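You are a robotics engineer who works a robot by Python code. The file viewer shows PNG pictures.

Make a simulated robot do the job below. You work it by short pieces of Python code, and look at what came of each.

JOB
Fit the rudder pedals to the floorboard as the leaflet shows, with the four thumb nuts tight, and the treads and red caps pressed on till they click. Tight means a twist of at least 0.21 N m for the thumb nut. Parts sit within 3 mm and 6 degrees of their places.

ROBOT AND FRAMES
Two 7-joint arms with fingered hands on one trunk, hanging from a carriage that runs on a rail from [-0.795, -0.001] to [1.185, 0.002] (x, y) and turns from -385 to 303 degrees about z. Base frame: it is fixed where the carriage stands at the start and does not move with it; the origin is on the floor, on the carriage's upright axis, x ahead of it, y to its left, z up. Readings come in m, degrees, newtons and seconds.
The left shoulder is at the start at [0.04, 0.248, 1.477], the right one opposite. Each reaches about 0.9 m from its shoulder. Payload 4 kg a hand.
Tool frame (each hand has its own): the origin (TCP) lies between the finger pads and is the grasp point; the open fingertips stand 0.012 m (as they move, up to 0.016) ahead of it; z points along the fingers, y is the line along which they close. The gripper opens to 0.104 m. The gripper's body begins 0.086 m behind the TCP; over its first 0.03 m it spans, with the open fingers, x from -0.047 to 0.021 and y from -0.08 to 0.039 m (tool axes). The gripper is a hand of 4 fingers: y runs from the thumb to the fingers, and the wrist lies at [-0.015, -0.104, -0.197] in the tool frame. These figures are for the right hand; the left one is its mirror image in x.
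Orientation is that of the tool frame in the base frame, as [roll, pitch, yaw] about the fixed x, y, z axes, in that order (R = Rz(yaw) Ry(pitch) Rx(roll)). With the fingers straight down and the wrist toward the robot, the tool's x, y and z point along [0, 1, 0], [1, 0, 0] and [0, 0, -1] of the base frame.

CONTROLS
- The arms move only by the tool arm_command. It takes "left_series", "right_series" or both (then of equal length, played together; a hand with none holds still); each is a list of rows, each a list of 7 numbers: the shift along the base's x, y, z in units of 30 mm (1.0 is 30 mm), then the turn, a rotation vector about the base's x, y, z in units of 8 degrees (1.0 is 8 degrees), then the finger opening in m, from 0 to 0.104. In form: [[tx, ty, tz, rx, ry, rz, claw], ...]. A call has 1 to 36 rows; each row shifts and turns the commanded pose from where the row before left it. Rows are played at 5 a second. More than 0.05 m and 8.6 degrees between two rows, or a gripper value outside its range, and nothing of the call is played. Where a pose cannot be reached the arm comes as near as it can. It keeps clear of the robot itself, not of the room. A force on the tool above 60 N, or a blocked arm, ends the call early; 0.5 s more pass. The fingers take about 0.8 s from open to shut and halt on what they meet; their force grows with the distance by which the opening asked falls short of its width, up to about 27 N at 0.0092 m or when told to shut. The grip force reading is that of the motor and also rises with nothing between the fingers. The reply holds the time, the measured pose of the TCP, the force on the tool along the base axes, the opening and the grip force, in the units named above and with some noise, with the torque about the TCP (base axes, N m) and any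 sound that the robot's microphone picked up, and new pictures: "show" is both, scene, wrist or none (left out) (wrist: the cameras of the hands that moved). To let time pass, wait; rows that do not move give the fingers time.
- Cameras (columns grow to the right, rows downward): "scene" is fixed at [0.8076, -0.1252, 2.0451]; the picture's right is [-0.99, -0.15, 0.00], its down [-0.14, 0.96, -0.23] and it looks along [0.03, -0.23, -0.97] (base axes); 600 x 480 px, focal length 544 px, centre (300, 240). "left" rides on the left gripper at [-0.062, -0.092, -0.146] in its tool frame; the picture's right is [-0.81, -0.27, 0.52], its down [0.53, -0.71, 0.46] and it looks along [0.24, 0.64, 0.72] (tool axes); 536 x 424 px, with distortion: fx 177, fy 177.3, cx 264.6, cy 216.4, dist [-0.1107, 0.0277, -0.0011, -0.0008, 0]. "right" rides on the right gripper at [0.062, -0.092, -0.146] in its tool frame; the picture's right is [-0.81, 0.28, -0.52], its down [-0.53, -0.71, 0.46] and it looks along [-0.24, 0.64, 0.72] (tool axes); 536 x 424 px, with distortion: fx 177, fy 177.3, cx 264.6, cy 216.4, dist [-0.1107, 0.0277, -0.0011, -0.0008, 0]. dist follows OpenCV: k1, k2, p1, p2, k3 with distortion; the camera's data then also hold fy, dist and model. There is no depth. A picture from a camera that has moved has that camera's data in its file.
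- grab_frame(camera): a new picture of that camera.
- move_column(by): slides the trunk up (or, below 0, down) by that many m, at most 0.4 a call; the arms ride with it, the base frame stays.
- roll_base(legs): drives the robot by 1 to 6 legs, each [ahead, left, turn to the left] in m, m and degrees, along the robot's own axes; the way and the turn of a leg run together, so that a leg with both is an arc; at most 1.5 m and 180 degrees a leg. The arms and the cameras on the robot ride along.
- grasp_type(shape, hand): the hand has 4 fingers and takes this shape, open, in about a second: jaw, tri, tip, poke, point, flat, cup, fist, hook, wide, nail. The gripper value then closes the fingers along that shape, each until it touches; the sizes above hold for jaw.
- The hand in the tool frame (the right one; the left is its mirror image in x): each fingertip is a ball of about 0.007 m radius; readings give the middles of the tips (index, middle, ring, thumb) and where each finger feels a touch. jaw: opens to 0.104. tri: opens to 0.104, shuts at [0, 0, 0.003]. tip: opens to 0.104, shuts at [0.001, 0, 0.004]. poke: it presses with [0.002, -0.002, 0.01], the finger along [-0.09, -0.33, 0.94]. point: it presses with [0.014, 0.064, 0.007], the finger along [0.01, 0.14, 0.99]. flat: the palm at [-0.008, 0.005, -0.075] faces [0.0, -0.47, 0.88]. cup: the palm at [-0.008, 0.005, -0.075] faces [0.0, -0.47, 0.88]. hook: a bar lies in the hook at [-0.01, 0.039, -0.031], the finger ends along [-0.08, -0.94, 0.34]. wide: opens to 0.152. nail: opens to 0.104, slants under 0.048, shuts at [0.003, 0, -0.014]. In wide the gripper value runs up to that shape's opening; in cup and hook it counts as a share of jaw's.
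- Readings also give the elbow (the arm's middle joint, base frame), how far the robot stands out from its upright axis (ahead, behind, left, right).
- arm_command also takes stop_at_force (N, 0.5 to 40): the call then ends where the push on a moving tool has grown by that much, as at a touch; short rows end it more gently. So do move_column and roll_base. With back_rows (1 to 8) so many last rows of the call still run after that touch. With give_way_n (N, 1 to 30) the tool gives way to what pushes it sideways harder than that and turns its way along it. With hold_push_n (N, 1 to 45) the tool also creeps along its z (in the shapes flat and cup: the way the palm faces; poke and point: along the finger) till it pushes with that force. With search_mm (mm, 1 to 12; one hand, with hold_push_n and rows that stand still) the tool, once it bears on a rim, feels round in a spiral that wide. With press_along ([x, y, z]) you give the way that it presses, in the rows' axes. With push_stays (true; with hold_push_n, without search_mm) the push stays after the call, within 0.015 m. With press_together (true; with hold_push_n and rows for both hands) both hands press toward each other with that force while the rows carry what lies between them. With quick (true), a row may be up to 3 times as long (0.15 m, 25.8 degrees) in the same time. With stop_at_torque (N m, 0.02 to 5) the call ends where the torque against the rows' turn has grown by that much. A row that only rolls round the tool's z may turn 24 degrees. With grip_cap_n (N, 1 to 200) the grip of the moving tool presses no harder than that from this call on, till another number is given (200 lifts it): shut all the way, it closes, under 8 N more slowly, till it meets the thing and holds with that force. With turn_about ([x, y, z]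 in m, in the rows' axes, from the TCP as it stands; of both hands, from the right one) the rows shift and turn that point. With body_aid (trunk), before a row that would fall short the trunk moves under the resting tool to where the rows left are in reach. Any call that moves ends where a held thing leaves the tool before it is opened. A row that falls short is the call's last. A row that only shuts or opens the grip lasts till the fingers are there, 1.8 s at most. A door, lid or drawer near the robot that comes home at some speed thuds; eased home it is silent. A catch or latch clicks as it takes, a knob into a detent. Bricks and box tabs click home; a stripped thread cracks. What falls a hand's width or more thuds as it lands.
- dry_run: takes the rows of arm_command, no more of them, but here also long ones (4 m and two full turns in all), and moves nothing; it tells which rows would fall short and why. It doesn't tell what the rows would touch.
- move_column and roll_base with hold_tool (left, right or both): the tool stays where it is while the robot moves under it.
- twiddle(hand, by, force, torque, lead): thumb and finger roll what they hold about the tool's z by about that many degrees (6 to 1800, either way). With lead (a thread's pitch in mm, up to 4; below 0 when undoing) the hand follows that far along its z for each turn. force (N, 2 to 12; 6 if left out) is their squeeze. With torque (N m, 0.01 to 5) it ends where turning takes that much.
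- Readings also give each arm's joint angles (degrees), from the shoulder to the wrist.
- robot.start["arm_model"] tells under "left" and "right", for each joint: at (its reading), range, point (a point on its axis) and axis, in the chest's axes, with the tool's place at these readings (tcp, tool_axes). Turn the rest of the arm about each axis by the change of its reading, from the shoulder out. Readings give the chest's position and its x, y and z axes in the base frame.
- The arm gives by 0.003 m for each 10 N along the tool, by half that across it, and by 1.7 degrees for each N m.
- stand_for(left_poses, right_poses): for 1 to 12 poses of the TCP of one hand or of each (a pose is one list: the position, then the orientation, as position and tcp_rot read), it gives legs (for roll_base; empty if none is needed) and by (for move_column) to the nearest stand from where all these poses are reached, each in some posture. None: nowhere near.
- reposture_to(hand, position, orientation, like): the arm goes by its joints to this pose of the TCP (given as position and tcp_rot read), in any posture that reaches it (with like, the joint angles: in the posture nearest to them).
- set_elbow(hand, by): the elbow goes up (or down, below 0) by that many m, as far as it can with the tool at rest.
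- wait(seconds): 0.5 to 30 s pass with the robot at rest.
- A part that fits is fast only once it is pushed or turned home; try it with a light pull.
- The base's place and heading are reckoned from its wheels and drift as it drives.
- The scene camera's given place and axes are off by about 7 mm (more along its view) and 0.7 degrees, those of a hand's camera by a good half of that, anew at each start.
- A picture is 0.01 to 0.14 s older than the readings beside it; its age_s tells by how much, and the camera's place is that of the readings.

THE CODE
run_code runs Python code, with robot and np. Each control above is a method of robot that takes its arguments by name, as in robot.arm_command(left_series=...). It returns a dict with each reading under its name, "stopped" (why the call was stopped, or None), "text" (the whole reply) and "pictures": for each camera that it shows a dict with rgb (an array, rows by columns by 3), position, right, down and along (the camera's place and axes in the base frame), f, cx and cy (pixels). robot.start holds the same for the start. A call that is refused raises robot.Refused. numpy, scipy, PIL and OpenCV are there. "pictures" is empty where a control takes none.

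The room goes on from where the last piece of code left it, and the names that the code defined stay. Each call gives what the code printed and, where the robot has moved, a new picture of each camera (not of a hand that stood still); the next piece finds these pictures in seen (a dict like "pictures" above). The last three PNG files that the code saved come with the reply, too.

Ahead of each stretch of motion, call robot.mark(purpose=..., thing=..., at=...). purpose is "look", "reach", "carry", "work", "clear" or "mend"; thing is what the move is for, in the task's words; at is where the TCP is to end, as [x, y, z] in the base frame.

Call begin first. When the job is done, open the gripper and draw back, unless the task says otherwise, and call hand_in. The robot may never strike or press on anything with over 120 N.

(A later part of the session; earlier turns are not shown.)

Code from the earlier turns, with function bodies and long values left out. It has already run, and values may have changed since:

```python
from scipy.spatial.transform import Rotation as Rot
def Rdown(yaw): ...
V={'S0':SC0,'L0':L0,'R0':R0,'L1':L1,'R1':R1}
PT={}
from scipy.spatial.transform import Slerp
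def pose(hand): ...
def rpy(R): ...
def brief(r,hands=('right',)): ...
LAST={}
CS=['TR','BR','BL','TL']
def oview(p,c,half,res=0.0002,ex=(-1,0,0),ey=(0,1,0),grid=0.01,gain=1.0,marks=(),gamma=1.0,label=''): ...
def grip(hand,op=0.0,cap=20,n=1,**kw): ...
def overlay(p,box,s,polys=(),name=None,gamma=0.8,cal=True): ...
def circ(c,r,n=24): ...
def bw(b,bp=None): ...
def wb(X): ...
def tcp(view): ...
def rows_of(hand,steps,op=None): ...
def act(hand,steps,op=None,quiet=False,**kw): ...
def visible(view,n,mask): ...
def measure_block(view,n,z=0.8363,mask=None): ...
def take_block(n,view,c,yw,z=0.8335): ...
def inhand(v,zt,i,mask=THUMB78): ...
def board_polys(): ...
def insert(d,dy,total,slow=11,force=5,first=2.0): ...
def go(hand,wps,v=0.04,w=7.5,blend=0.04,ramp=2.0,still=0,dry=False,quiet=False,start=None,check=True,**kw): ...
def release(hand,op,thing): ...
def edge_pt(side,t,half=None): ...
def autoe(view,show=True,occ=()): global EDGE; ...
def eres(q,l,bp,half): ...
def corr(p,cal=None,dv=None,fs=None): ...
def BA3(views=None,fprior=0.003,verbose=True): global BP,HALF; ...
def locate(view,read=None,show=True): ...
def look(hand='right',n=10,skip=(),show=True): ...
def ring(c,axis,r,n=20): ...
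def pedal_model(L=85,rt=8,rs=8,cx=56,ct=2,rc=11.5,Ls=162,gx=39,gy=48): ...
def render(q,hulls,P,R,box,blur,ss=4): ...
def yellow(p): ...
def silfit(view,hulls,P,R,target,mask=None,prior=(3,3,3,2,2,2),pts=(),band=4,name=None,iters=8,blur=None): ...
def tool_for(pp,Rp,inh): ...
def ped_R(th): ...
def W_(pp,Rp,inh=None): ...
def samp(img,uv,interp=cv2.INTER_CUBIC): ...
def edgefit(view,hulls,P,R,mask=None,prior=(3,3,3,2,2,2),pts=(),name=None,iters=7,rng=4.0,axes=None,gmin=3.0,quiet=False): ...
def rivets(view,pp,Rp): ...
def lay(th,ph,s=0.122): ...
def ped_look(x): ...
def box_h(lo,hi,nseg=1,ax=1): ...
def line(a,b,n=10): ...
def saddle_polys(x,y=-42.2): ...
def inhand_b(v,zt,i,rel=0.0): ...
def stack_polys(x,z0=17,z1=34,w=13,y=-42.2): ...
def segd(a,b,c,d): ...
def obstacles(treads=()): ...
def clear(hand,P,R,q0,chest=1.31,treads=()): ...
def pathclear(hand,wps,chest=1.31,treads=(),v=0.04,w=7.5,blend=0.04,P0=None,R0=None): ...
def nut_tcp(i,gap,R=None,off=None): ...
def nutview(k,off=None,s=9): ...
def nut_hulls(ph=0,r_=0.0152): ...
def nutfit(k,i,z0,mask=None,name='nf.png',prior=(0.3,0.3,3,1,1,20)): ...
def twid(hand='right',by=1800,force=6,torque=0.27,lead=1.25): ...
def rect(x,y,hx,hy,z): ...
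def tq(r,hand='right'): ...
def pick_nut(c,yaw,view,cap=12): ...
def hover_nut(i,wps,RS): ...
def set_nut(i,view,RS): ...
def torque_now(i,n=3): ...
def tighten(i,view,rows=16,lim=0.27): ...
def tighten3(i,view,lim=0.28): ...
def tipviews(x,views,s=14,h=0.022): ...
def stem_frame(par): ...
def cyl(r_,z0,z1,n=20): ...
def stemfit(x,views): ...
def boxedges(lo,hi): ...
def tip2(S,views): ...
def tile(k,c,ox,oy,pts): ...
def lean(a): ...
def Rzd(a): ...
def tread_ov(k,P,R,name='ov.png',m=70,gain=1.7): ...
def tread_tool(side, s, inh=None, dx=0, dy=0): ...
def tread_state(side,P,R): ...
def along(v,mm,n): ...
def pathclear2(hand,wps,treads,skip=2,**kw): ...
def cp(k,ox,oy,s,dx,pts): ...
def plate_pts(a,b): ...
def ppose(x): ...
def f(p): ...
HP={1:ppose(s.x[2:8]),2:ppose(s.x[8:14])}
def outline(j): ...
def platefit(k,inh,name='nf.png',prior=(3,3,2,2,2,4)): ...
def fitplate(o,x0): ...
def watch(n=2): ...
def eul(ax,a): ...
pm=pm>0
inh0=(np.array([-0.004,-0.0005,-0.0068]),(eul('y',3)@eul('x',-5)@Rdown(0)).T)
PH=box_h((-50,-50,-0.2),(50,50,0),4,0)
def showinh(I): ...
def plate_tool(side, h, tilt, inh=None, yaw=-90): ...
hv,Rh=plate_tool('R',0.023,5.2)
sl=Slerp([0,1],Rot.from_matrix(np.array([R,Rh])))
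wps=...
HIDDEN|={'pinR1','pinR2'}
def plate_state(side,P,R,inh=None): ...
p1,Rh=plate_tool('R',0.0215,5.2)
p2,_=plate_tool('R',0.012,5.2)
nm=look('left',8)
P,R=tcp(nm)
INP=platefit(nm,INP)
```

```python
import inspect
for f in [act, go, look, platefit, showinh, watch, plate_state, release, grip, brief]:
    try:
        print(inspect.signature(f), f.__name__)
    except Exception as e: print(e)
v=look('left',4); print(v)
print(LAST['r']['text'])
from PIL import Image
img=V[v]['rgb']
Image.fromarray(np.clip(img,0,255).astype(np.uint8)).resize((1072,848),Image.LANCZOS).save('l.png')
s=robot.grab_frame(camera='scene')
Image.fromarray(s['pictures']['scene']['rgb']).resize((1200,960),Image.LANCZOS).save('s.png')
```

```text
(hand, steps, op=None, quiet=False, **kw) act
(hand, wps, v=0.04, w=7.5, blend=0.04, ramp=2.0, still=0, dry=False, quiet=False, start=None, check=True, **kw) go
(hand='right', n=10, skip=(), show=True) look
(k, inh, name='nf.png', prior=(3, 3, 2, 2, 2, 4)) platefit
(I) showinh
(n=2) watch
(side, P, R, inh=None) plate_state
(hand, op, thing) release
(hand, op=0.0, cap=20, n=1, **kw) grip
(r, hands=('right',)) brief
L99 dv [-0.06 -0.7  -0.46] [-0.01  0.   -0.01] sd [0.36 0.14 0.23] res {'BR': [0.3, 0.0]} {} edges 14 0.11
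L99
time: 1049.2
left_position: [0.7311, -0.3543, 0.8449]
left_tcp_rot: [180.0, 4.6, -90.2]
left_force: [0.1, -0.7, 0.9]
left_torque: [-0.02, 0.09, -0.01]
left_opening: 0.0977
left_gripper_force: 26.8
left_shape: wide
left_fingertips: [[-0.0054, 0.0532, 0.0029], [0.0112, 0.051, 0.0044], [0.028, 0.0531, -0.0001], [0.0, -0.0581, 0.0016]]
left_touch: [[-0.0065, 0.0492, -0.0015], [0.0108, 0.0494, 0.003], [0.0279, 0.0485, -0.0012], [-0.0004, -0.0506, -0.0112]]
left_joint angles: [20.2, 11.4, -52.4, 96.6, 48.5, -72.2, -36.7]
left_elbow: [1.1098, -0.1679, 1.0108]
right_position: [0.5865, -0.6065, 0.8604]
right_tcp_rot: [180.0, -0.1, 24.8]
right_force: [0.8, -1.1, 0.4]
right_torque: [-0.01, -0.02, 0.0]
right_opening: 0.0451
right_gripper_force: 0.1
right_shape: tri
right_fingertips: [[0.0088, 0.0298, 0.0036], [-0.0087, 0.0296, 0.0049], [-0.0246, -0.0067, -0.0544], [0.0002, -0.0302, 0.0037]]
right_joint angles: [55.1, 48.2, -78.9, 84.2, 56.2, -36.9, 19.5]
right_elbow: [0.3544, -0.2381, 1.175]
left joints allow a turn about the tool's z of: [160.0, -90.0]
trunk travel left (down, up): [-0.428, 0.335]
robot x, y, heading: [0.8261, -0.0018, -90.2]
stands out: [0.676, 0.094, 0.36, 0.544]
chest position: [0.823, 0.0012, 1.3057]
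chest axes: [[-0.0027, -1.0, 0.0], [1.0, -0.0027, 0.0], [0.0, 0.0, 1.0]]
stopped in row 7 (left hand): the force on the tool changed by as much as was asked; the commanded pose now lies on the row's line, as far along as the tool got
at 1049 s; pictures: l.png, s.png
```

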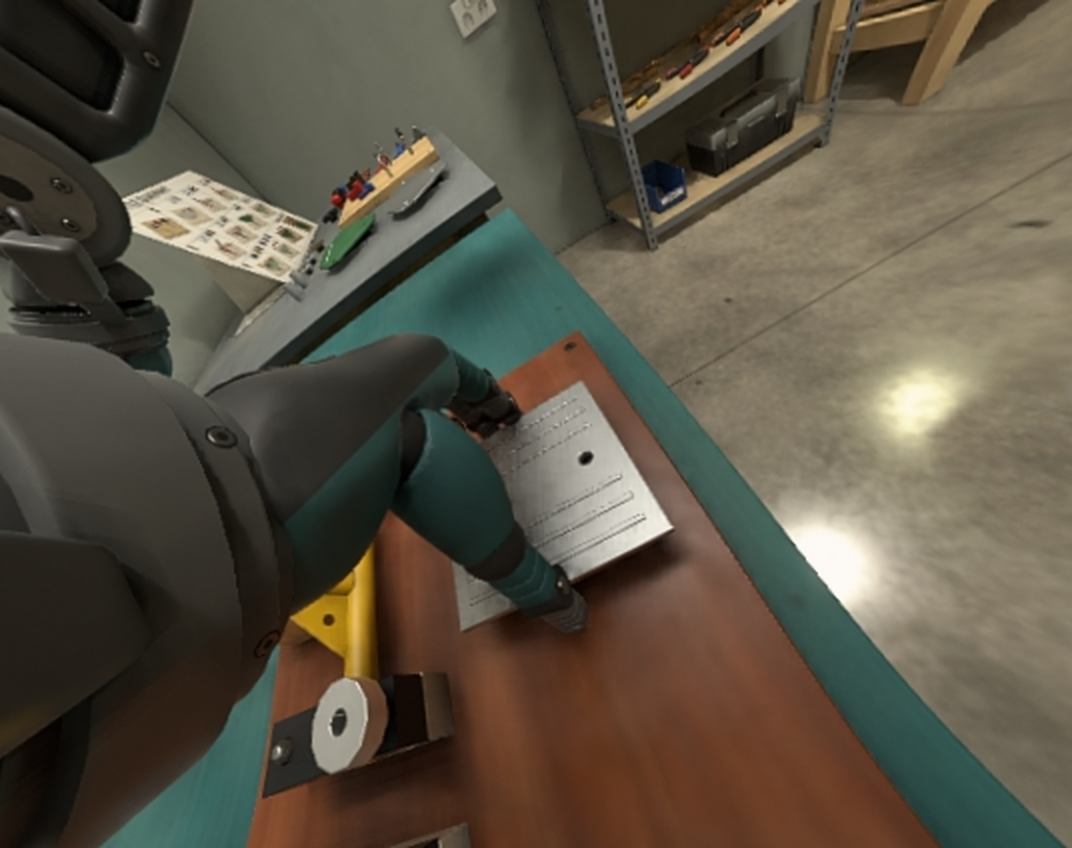

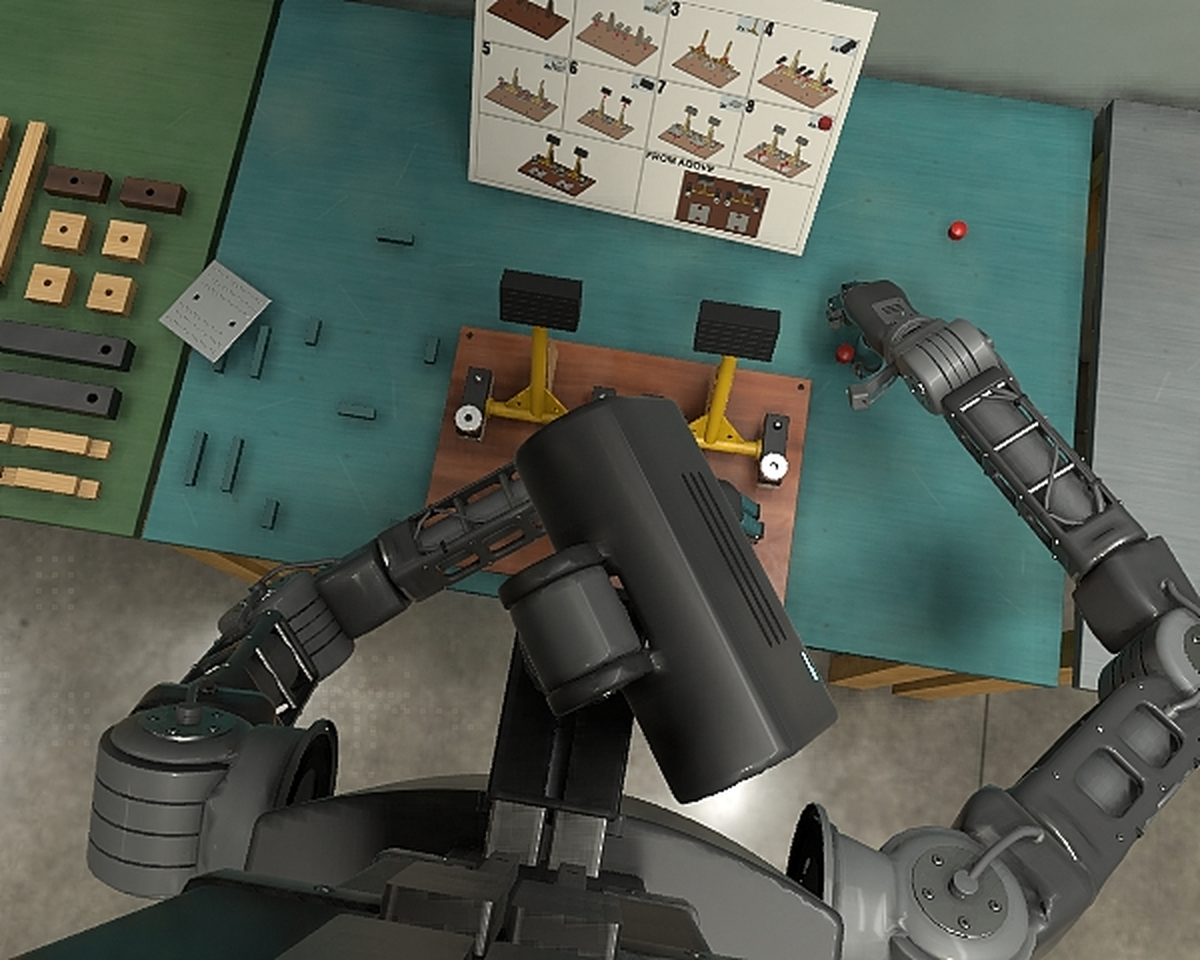

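```python
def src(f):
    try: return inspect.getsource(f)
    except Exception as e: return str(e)
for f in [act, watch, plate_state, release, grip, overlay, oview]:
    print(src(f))
print(INP)
print(V['L99'].keys())
im=Image.fromarray(np.clip(V['L99']['rgb'],0,255).astype(np.uint8)).crop((210,175,350,330)).resize((980,1085),Image.BICUBIC); im.save('z.png')
```

```text
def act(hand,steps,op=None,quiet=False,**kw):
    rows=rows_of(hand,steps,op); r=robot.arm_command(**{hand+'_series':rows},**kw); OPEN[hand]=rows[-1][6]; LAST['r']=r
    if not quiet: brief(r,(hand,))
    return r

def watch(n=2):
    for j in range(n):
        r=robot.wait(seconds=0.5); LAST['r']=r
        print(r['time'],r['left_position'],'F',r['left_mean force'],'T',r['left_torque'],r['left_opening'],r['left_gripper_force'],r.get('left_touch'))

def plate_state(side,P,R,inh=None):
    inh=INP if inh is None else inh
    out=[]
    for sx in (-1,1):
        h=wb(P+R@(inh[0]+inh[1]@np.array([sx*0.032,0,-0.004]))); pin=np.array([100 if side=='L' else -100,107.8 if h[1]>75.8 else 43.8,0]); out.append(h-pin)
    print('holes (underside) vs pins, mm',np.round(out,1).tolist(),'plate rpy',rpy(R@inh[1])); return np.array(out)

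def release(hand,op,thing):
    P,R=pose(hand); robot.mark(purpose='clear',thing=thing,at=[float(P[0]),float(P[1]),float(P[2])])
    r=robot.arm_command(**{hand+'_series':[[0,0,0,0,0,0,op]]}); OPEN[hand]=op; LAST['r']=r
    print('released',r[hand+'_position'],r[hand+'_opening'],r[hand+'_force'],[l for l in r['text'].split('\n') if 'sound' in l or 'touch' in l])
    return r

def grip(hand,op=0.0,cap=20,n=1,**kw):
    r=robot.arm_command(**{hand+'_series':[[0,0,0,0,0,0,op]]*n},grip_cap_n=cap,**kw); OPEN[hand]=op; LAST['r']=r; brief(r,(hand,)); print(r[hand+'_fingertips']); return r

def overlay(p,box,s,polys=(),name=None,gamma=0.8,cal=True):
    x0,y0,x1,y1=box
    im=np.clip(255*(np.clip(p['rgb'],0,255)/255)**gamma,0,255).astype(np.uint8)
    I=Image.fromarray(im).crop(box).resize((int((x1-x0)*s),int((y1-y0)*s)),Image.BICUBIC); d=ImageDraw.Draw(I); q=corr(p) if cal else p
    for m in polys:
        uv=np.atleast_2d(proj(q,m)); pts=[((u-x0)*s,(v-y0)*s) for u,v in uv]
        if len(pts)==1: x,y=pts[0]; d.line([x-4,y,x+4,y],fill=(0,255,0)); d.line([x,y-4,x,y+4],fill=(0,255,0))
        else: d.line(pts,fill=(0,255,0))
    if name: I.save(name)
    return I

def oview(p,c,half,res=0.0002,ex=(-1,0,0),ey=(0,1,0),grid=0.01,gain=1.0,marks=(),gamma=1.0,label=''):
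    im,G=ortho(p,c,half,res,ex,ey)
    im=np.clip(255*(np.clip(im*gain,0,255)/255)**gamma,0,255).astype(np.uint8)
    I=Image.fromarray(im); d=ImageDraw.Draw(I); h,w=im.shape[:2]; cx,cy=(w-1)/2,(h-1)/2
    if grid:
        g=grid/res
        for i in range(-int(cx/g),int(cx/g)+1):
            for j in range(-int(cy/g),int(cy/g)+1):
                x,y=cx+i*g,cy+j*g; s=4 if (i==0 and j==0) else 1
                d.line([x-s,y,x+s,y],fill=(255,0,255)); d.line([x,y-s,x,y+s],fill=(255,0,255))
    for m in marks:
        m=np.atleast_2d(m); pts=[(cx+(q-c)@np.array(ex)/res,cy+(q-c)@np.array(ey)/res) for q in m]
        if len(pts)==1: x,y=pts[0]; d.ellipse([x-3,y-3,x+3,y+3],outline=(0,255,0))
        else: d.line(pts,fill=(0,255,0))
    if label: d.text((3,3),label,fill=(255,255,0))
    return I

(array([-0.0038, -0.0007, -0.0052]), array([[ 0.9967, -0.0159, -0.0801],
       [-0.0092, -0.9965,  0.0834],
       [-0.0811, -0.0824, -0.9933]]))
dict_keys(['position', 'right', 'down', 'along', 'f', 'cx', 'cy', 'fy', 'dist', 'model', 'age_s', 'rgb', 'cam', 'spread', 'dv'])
at 1049 s; pictures: z.png
```

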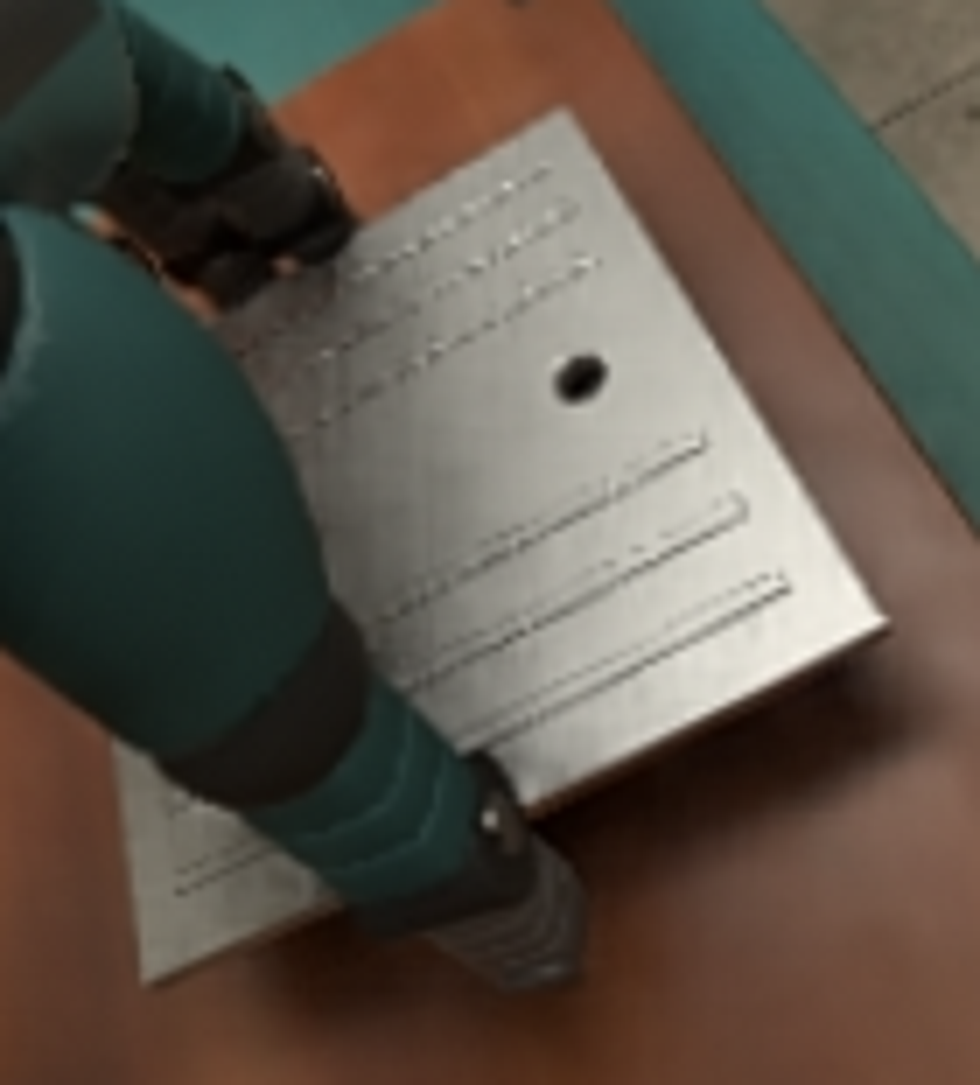

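```python
P,R=pose('left')
robot.mark(purpose='carry',thing='heel plate',at=[float(P[0]-0.001),float(P[1]+0.001),float(P[2]-0.002)])
r=act('left',[(-0.5,0.45,-0.5,0,1.0,0),(-0.5,0.45,-1.3,0,1.2,0),(0,0,0),(0,0,0)],stop_at_force=4)
print(r['left_torque'],r.get('left_touch'))
v=look('left',6)
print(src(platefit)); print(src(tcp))
```

```text
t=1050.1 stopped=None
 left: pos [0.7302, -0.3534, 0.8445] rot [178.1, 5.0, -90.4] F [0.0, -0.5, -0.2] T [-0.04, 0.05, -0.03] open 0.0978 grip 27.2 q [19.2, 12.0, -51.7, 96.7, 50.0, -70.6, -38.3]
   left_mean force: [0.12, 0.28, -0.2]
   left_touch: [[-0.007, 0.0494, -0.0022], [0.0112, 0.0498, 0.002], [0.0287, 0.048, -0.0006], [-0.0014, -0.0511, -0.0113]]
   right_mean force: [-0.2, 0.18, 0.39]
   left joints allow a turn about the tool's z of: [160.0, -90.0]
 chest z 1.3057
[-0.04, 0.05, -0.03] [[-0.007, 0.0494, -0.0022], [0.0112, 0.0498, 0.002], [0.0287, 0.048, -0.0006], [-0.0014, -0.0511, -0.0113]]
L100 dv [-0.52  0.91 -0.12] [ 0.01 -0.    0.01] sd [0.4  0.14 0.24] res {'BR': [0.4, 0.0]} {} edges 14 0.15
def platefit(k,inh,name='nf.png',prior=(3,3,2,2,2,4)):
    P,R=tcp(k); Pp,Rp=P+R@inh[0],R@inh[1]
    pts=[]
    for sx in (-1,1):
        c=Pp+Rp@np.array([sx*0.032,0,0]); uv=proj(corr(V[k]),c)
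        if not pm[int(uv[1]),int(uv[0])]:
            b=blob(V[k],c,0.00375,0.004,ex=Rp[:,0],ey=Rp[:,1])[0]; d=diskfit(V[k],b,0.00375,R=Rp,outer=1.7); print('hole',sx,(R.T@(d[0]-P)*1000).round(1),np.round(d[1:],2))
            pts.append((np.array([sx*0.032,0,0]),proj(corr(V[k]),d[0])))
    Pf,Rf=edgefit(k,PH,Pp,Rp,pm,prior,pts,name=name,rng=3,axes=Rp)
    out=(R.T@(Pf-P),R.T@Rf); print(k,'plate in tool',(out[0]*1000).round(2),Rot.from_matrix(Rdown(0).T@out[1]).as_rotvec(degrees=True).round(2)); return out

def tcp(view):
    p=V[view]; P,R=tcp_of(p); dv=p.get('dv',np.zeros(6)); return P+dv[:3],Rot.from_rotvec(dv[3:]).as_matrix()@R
at 1050 s; pictures: scene
```

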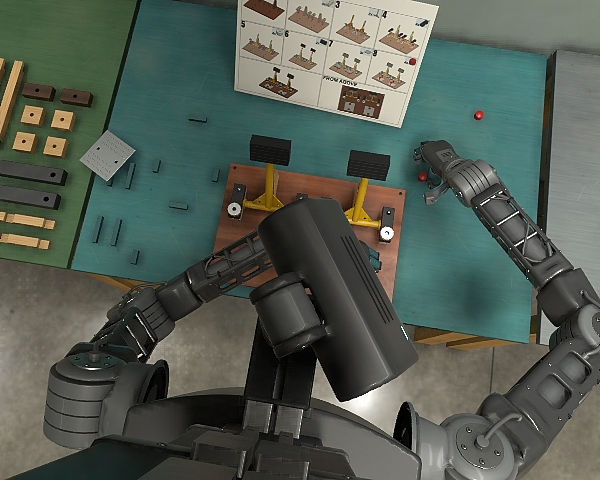

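```python
INP2=platefit('L100',INP)
P,R=tcp('L100'); print(P,rpy(R))
plate_state('R',P,R,INP2)
r=LAST['r']
for t in r['left_fingertips']: print((wb(P+R@np.array(t))).round(1))
Pp,Rp=P+R@INP2[0],R@INP2[1]
polys=[]
for n in ['pinR1','pinR2']:
    c=PT[n].copy(); print(n,c)
    for z in (0.8306,0.8446):
        polys.append(circ(np.array([c[0],c[1],z]),0.003))
overlay(V['L100'],(265,205,325,255),16,polys,'z.png')
```

```text
hole -1 [-35.8  -0.4  -2.6] [   7.11 -152.22    0.11]
fit [-0.06  0.12  0.08  0.02 -0.02 -0.02] sd [0.06 0.15 0.18 0.18 0.28 0.12] mad 0.06 bias 0.01 n 200
L100 plate in tool [-3.92 -0.79 -5.27] [ 4.78 -4.65  0.69]
[ 0.7305 -0.3534  0.8437] [178.06   4.85 -90.44]
holes (underside) vs pins, mm [[0.2, 0.7, 14.7], [0.4, 0.7, 14.5]] plate rpy [  2.88   0.2  -89.79]
[-154.1   79.1   12.4]
[-152.1   62.6    9.5]
[-153.8   45.9   12.4]
[-41.8  73.    9. ]
pinR1 [ 0.7314 -0.3826  0.8416]
pinR2 [ 0.7313 -0.3186  0.8416]
at 1050 s; pictures: nf.png, z.png
```

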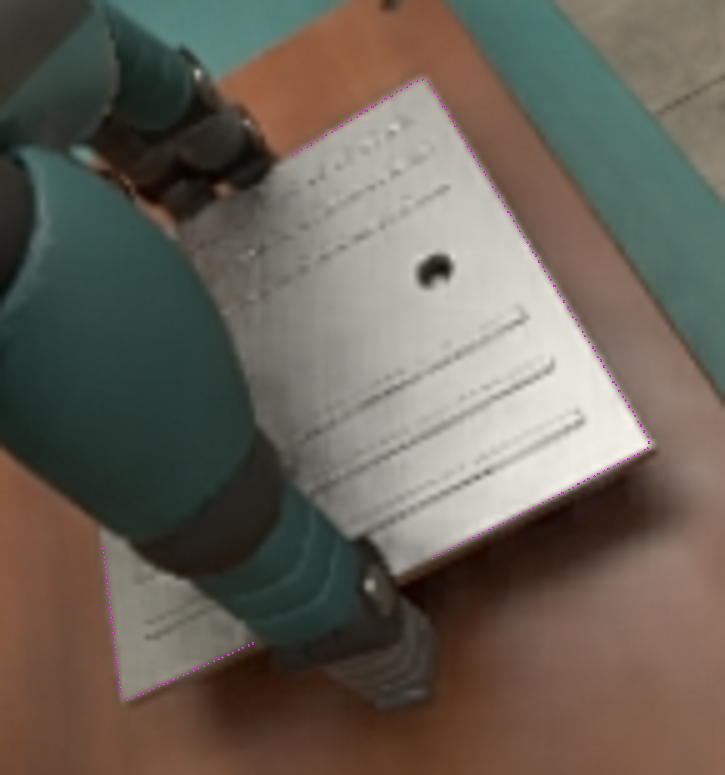

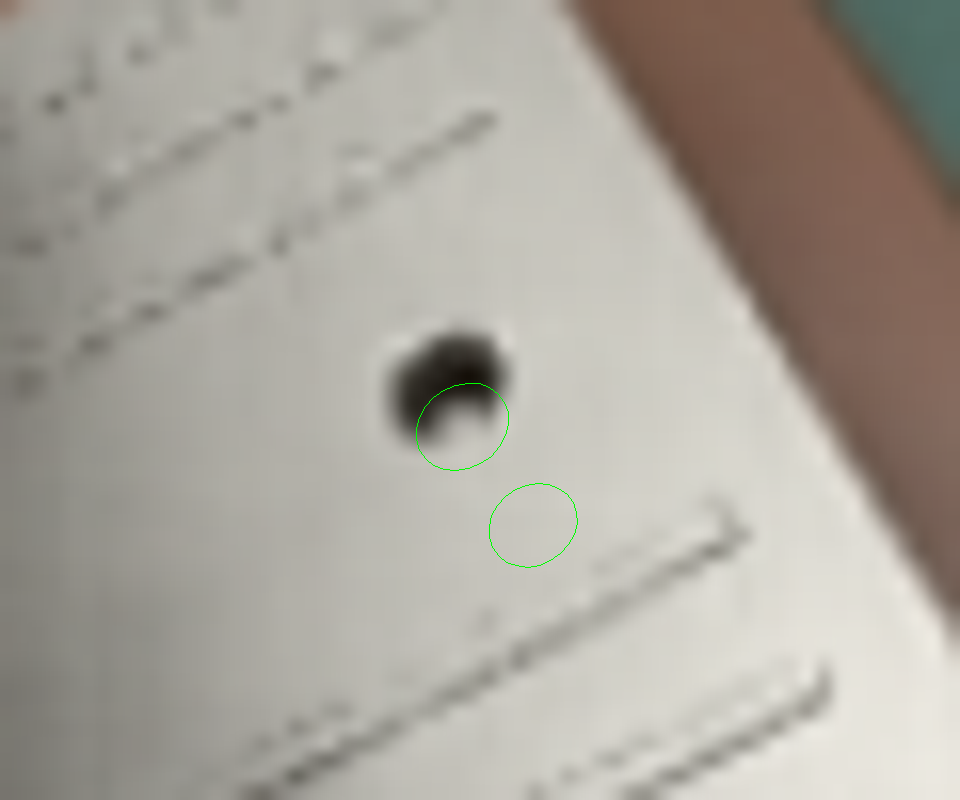

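```python
P,R=pose('left')
robot.mark(purpose='carry',thing='heel plate',at=[float(P[0]),float(P[1]-0.0005),float(P[2]-0.002)])
r=act('left',[(-0.15,-0.3,-0.9),(-0.15,-0.3,-0.9),(0,0,0),(0,0,0)],stop_at_force=4)
print(r['left_torque'],r.get('left_touch'))
v=look('left',4)
INP3=platefit(v,INP2); P,R=tcp(v); o=plate_state('R',P,R,INP3)
if np.abs(o[:,:2]).max()<1.0:
    r=release('left',0.126,'heel plate'); print(r['text'])
    v=look('left',4)
    overlay(V[v],(210,175,350,330),6,[],'z.png')
```

```text
t=1051.1 stopped=None
 left: pos [0.7301, -0.3539, 0.8442] rot [177.8, 4.9, -90.3] F [0.0, 0.6, 2.8] T [-0.04, 0.15, -0.01] open 0.0977 grip 27.0 q [19.2, 12.0, -51.6, 96.6, 50.3, -70.4, -38.5]
   left_mean force: [0.55, 1.2, 2.42]
   left_touch: [[-0.0075, 0.0485, -0.0018], [0.0122, 0.049, 0.0047], [0.0282, 0.0482, -0.0013], [-0.0011, -0.0514, -0.0107]]
   right_mean force: [-0.18, -0.27, -0.28]
   left joints allow a turn about the tool's z of: [160.0, -90.0]
 chest z 1.3057
[-0.04, 0.15, -0.01] [[-0.0075, 0.0485, -0.0018], [0.0122, 0.049, 0.0047], [0.0282, 0.0482, -0.0013], [-0.0011, -0.0514, -0.0107]]
L101 dv [-0.   -1.75  0.04] [-0.   -0.01 -0.  ] sd [0.39 0.14 0.26] res {'BR': [0.4, 0.1]} {} edges 12 0.12
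hole -1 [-36.   -0.4  -2.6] [   7.24 -142.96    0.18]
fit [-0.12  0.06  0.1  -0.03 -0.21 -0.02] sd [0.06 0.17 0.19 0.22 0.33 0.11] mad 0.07 bias -0.01 n 200
L101 plate in tool [-4.05 -0.84 -5.36] [ 4.75 -4.86  0.66]
holes (underside) vs pins, mm [[0.2, 0.3, 14.4], [0.3, 0.3, 14.4]] plate rpy [  2.68   0.01 -89.81]
released [0.7313, -0.3534, 0.8422] 0.1209 [0.6, -0.4, 0.0] []
time: 1052.6
left_position: [0.7313, -0.3534, 0.8422]
left_tcp_rot: [178.2, 4.9, -90.3]
left_force: [0.6, -0.4, 0.0]
left_mean force: [0.36, 0.41, 0.91]
left_torque: [0.01, 0.02, 0.0]
left_opening: 0.1209
left_gripper_force: 0.1
left_shape: wide
left_fingertips: [[-0.0067, 0.0691, -0.0026], [0.0103, 0.07, -0.0031], [0.0279, 0.0716, -0.0057], [-0.0006, -0.0708, -0.0044]]
left_joint angles: [19.3, 11.9, -51.7, 96.3, 50.1, -70.5, -38.4]
left_elbow: [1.1128, -0.1637, 1.008]
right_position: [0.5864, -0.6065, 0.8605]
right_tcp_rot: [180.0, -0.1, 24.8]
right_force: [-0.7, 0.2, -0.6]
right_mean force: [-0.17, -0.03, -0.28]
right_torque: [0.01, 0.0, 0.0]
right_opening: 0.0451
right_gripper_force: 0.0
right_shape: tri
right_fingertips: [[0.0088, 0.0298, 0.0036], [-0.0087, 0.0296, 0.0049], [-0.0246, -0.0067, -0.0544], [0.0002, -0.0302, 0.0037]]
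right_joint angles: [55.1, 48.2, -78.9, 84.2, 56.2, -36.9, 19.5]
right_elbow: [0.3544, -0.2381, 1.175]
left joints allow a turn about the tool's z of: [160.0, -90.0]
trunk travel left (down, up): [-0.428, 0.335]
robot x, y, heading: [0.8261, -0.0018, -90.2]
stands out: [0.676, 0.094, 0.364, 0.544]
chest position: [0.8231, 0.0012, 1.3057]
chest axes: [[-0.0027, -1.0, 0.0], [1.0, -0.0027, 0.0], [0.0, 0.0, 1.0]]
L102 dv [-0.8  -0.27 -0.19] [-0.    0.01 -0.  ] sd [0.4  0.14 0.25] res {'BR': [0.4, -0.0]} {} edges 13 0.15
at 1053 s; pictures: scene, left, nf.png, z.png
```

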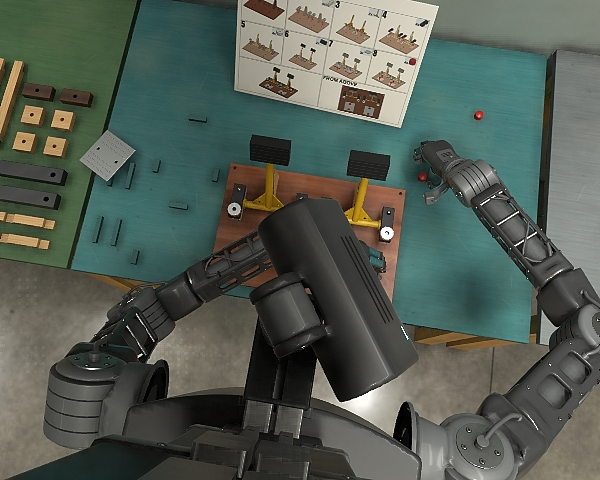

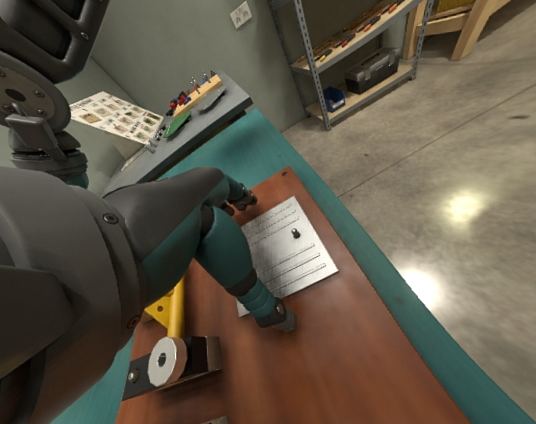

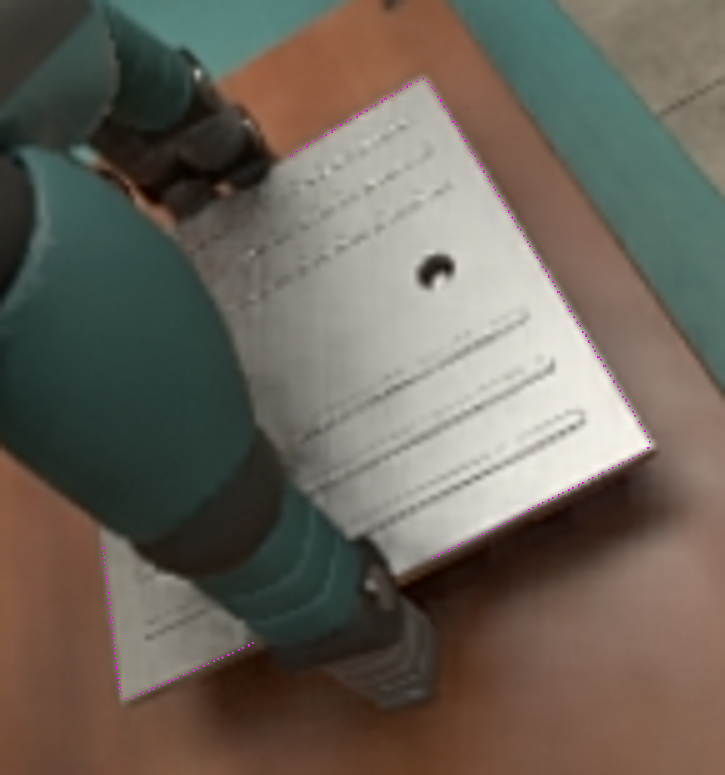

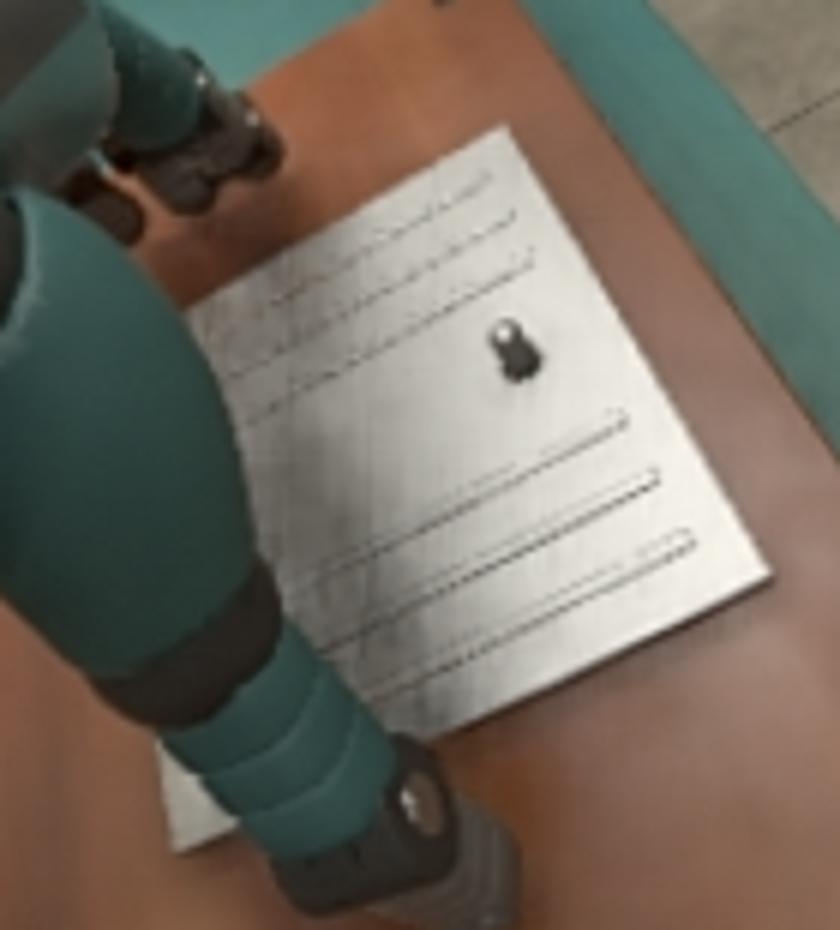

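```python
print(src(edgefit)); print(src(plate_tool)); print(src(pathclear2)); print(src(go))
Pp=bw([-100,75.8,4]); Rp=eul('z',-89.8)
Pf,Rf=edgefit('L102',PH,Pp,Rp,pm,(3,3,3,3,3,3),[],name='nf.png',rng=3,axes=Rp)
print(wb(Pf).round(1),rpy(Rf))
```

```text
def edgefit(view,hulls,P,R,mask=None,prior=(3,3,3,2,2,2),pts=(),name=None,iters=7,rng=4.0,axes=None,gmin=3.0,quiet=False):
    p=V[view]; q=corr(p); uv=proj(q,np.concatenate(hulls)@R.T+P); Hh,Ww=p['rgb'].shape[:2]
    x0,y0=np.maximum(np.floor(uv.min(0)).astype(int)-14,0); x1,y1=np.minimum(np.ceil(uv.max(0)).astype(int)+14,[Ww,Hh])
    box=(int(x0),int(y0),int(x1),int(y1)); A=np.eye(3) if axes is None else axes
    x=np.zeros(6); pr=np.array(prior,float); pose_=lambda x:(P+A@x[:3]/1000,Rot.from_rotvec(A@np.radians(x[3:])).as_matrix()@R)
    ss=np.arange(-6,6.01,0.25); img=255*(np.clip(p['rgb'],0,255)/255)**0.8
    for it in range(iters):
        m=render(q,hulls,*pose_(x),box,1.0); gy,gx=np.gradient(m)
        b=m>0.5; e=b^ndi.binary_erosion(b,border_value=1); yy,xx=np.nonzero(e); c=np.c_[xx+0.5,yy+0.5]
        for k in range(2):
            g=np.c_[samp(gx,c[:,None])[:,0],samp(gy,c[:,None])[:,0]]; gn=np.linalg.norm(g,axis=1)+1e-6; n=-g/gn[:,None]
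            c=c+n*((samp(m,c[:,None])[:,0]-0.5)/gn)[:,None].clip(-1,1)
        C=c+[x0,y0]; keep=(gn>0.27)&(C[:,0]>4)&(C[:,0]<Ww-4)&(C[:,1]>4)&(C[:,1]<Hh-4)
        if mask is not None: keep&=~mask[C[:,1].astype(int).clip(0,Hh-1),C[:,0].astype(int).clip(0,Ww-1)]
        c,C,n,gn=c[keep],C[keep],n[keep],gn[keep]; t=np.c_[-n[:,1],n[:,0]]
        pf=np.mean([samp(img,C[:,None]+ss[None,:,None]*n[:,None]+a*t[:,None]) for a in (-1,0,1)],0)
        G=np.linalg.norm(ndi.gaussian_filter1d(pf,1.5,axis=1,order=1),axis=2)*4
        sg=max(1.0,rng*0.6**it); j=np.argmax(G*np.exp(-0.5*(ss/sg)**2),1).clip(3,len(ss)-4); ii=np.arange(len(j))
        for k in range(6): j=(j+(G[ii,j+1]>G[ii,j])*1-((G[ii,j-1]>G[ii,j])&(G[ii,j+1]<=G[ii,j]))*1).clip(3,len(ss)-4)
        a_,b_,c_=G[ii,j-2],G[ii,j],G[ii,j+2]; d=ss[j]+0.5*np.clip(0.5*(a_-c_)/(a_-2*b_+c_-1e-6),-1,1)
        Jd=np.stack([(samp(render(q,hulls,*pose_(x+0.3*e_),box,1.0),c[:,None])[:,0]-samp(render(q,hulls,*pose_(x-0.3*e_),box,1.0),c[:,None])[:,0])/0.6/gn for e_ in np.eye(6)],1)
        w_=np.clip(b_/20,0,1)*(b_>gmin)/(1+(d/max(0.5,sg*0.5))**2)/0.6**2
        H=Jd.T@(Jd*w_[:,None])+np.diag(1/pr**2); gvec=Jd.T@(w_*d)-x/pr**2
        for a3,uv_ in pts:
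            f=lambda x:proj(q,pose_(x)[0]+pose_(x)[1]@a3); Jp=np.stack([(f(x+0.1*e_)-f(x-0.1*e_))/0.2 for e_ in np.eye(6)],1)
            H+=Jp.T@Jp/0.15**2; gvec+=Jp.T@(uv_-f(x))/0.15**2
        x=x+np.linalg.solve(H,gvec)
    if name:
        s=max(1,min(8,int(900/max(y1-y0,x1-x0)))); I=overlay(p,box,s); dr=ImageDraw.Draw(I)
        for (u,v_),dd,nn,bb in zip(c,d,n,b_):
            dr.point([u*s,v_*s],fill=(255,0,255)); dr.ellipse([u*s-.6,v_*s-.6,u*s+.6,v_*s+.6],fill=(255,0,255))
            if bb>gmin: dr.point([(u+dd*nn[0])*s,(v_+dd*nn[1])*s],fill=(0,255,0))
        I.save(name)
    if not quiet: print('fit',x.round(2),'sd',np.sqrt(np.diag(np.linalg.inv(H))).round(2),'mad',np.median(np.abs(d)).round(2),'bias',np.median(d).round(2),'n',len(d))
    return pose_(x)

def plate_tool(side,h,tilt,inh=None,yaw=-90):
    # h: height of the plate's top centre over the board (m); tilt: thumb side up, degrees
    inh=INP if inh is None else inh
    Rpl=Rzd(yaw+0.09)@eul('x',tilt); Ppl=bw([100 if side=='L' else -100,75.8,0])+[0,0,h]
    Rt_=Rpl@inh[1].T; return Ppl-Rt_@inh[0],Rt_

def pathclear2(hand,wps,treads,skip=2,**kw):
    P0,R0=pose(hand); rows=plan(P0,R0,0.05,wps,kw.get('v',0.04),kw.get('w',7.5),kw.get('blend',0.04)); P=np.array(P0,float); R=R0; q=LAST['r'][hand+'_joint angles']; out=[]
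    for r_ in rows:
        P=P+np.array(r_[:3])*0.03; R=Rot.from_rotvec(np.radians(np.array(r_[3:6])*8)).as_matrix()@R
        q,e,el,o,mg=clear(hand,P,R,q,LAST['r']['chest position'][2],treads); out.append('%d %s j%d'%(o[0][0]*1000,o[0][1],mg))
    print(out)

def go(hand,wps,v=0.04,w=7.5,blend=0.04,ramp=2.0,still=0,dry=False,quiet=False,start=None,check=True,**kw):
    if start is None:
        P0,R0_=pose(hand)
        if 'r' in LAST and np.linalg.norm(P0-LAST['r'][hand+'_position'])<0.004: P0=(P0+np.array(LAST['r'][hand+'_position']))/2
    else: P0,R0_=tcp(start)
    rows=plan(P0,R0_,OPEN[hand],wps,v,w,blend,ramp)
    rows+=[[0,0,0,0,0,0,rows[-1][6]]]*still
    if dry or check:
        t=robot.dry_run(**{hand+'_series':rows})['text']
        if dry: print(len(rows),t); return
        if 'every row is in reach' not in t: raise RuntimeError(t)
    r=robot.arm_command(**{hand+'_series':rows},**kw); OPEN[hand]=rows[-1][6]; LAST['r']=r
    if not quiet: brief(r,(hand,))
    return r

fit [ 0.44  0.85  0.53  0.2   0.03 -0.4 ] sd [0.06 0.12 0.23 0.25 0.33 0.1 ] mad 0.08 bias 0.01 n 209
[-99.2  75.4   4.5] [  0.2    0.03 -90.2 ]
at 1053 s; pictures: nf.png
```

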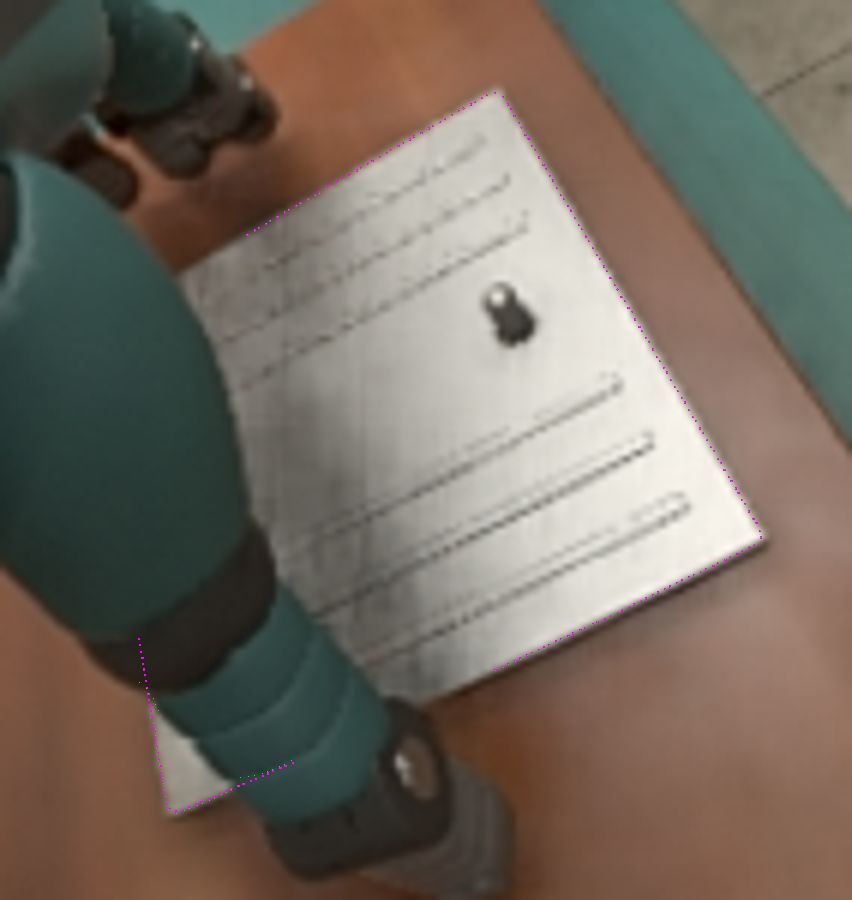

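```python
print(HP[1])
Pc,Rp=HP[1][0],HP[1][1]
TIPC=np.array([[-0.0054,0.0532,0.0029],[0.0112,0.051,0.0044],[0.028,0.0531,-0.0001],[0.0,-0.0581,0.0016]])
TIPO=np.array([[-0.0067,0.0691,-0.0026],[0.0103,0.07,-0.0031],[0.0279,0.0716,-0.0057],[-0.0006,-0.0708,-0.0044]])
def h1grasp(Pc,Rp,px=-0.036,rx=4.6,ry=3.0,zth=0.8282):
    Rt=Rp@eul('y',ry)@eul('x',-rx)@Rdown(0)
    # thumb at plate x=px, centred across, thumb centre height zth
    P=Pc+Rp@np.array([px,0,0])+Rt@np.array([0,0.0008,0])
    th=P+Rt@TIPC[3]; P=P+Rp[:,2]*(zth-th[2])/Rp[2,2]
    return P,Rt
def tiprep(P,Rt,Pc,Rp):
    for nm,T in (('shut',TIPC),('open',TIPO)):
        for f,t in zip(('index','middle','ring','thumb'),T):
            w=P+Rt@t; print(nm,f,w.round(4),'over bench %.1f'%((w[2]-0.8202)*1000),'in plate',(Rp.T@(w-Pc)*1000).round(1))
print('h2 hold:'); 
for t in TIPC: print((INP3[1].T@(t-INP3[0])*1000).round(1))
for ry in (3,-3):
    Pg,Rg=h1grasp(Pc,Rp,ry=ry); print(ry,Pg.round(4),rpy(Rg)); tiprep(Pg,Rg,Pc,Rp)
```

```text
(array([ 1.3361, -0.5383,  0.8312]), array([[ 0.8631,  0.4808,  0.1547],
       [-0.4752,  0.8768, -0.0737],
       [-0.1711, -0.0099,  0.9852]]))
h2 hold:
[ -2.5 -54.5  -3.6]
[ 13.9 -52.7  -6.7]
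[ 31.  -54.7  -3.4]
[  3.9  56.4 -12. ]
3 [ 1.3043 -0.5217  0.8349] [174.82  12.85 -28.87]
shut index [ 1.2743 -0.566   0.8379] over bench 17.7 in plate [-41.3 -54.1  -0.9]
shut middle [ 1.2892 -0.5718  0.8326] over bench 12.4 in plate [-24.8 -52.   -3.4]
shut ring [ 1.3036 -0.5817  0.8334] over bench 13.2 in plate [ -7.8 -53.7   0.3]
shut thumb [ 1.3308 -0.4704  0.8282] over bench 8.0 in plate [-36.3  57.   -8.8]
open index [ 1.2672 -0.5795  0.845 ] over bench 24.8 in plate [-42.3 -69.5   5.9]
open middle [ 1.2814 -0.5883  0.8418] over bench 21.6 in plate [-25.3 -70.3   5.6]
open ring [ 1.2963 -0.5981  0.8405] over bench 20.3 in plate [ -7.5 -71.7   7.4]
open thumb [ 1.3376 -0.4591  0.833 ] over bench 12.8 in plate [-36.7  70.1  -3.8]
-3 [ 1.3043 -0.5217  0.835 ] [174.83   6.85 -28.81]
shut index [ 1.2741 -0.5659  0.8375] over bench 17.3 in plate [-41.5 -54.1  -1.3]
shut middle [ 1.2894 -0.5719  0.8339] over bench 13.7 in plate [-24.8 -52.   -2.1]
shut ring [ 1.3037 -0.5817  0.8365] over bench 16.3 in plate [ -8.3 -53.7   3.4]
shut thumb [ 1.3314 -0.4707  0.8282] over bench 8.0 in plate [-35.7  57.   -8.7]
open index [ 1.2663 -0.5791  0.8445] over bench 24.3 in plate [-43.1 -69.5   5.3]
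open middle [ 1.2808 -0.588   0.8431] over bench 22.9 in plate [-26.2 -70.3   6.8]
open ring [ 1.2957 -0.5977  0.8437] over bench 23.5 in plate [ -8.7 -71.7  10.4]
open thumb [ 1.3377 -0.4591  0.8331] over bench 12.9 in plate [-36.5  70.1  -3.7]
at 1053 s; pictures: none, as the robot has not moved
```

```python
for k,vv in HP.items(): print(k,vv[0].round(4),rpy(vv[1]))
for k in ['L%d'%i for i in range(86,99)]:
    if k in V:
        P,R=tcp(k); print(k,P.round(4),rpy(R))
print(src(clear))
```

```text
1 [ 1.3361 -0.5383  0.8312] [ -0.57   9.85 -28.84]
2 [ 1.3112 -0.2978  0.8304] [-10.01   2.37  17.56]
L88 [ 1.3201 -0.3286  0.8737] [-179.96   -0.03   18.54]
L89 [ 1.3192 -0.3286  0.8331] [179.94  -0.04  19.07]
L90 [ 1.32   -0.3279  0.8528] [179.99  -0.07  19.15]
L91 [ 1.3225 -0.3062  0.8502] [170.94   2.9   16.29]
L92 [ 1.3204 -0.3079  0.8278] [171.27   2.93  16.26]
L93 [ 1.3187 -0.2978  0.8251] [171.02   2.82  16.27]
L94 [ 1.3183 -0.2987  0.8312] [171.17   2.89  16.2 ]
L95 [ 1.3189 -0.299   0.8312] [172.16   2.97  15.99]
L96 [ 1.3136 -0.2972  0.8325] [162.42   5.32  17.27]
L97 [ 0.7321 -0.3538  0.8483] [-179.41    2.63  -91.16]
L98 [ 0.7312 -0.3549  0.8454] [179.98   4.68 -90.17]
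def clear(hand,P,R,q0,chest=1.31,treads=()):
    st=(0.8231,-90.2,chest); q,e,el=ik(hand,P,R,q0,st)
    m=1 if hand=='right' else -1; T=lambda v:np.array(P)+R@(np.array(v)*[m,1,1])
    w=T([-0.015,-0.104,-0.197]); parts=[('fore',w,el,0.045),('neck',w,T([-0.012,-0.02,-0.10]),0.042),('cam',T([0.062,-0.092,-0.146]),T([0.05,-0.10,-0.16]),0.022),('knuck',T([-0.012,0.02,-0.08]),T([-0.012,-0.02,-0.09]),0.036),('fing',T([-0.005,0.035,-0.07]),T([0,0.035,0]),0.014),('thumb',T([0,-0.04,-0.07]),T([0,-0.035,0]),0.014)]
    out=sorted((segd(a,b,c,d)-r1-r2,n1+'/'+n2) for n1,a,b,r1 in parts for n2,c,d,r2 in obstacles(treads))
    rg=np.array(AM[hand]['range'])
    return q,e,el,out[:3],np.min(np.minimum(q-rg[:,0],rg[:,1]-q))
at 1053 s; pictures: none, as the robot has not moved
```

```python
Pg,Rg=h1grasp(Pc,Rp,px=-0.037,rx=4.8,ry=4.5); print(Pg.round(4),rpy(Rg)); tiprep(Pg,Rg,Pc,Rp)
P0,R0=pose('left')
from scipy.spatial.transform import Slerp
def mixR(A,B,t): return Rot.from_rotvec(Rot.from_matrix(B@A.T).as_rotvec()*t).as_matrix()@A
wps=[(P0+[0,0,0.05],R0,0.126),(np.array([1.10,-0.36,0.915]),mixR(R0,Rg,0.45),0.126),(np.array([1.29,-0.50,0.90]),Rg,0.126),(Pg+[0,0,0.025],Rg,0.126)]
pathclear2('left',wps,('L','R'))
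go('left',wps,dry=True)
INH1=(Rg.T@(Pc-Pg),Rg.T@Rp); print(INH1[0])
Pt,Rt=plate_tool('L',0.0185,2.7,INH1); print(Pt.round(4),rpy(Rt))
print(clear('left',Pt,Rt,LAST['r']['left_joint angles'],1.306,('L','R')))
print(clear('left',Pg,Rg,LAST['r']['left_joint angles'],1.306,('L','R')))
```

```text
[ 1.3034 -0.5212  0.835 ] [174.62  14.35 -28.88]
shut index [ 1.2736 -0.5655  0.8384] over bench 18.2 in plate [-42.3 -54.1  -0.6]
shut middle [ 1.2883 -0.5713  0.8326] over bench 12.4 in plate [-25.8 -52.   -3.5]
shut ring [ 1.3027 -0.5812  0.833 ] over bench 12.8 in plate [ -8.7 -53.7  -0.2]
shut thumb [ 1.3297 -0.4698  0.8282] over bench 8.0 in plate [-37.5  57.   -9. ]
open index [ 1.2666 -0.5792  0.8455] over bench 25.3 in plate [-43.  -69.4   6.3]
open middle [ 1.2807 -0.5879  0.8418] over bench 21.6 in plate [-26.  -70.3   5.6]
open ring [ 1.2956 -0.5977  0.8401] over bench 19.9 in plate [ -8.3 -71.7   6.9]
open thumb [ 1.3366 -0.4586  0.833 ] over bench 12.8 in plate [-37.7  70.1  -4. ]
['77 knuck/stemR j42', '87 knuck/stemR j42', '91 knuck/stemR j37', '95 neck/treadL j32', '93 neck/treadL j28', '94 neck/treadL j25', '89 knuck/stemL j23', '87 knuck/stemL j22', '95 knuck/treadL j22', '105 knuck/treadL j22', '124 knuck/treadL j23', '141 knuck/treadL j27', '157 knuck/treadL j32', '177 knuck/treadL j37', '203 knuck/treadL j43', '232 knuck/treadL j50', '264 knuck/treadL j50', '292 knuck/treadL j50', '306 knuck/treadL j50', '311 knuck/treadL j49']
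20 every row is in reach
left fingertips at the last pose, as now bent (base frame): [[1.265, -0.579, 0.869], [1.28, -0.588, 0.866], [1.294, -0.597, 0.865], [1.335, -0.459, 0.856]]
[ 0.0367 -0.0003 -0.0055]
[ 0.9307 -0.3133  0.8465] [177.91   4.49 -89.7 ]
(array([ 12.6534,  49.7724, -48.633 , 117.3269,  71.8459, -58.6991, -46.2223]), np.float64(5.663925022787942e-06), array([ 1.3038, -0.1113,  1.0887]), [(np.float64(0.11290011013271109), 'knuck/stemL'), (np.float64(0.113411528271639), 'neck/stemL'), (np.float64(0.13475620730992785), 'neck/stopL')], np.float64(26.673136881076374))
(array([ 11.6805,  44.0333,  -1.3251,  64.0764,  86.4869, -64.0802, -53.2517]), np.float64(6.671319129121824e-06), array([ 1.2959, -0.1191,  1.0832]), [(np.float64(0.3174695797903046), 'knuck/treadL'), (np.float64(0.3269964800764997), 'fing/treadL'), (np.float64(0.32997041577169134), 'fing/stopL')], np.float64(50.91978777505125))
at 1053 s; pictures: scene
```

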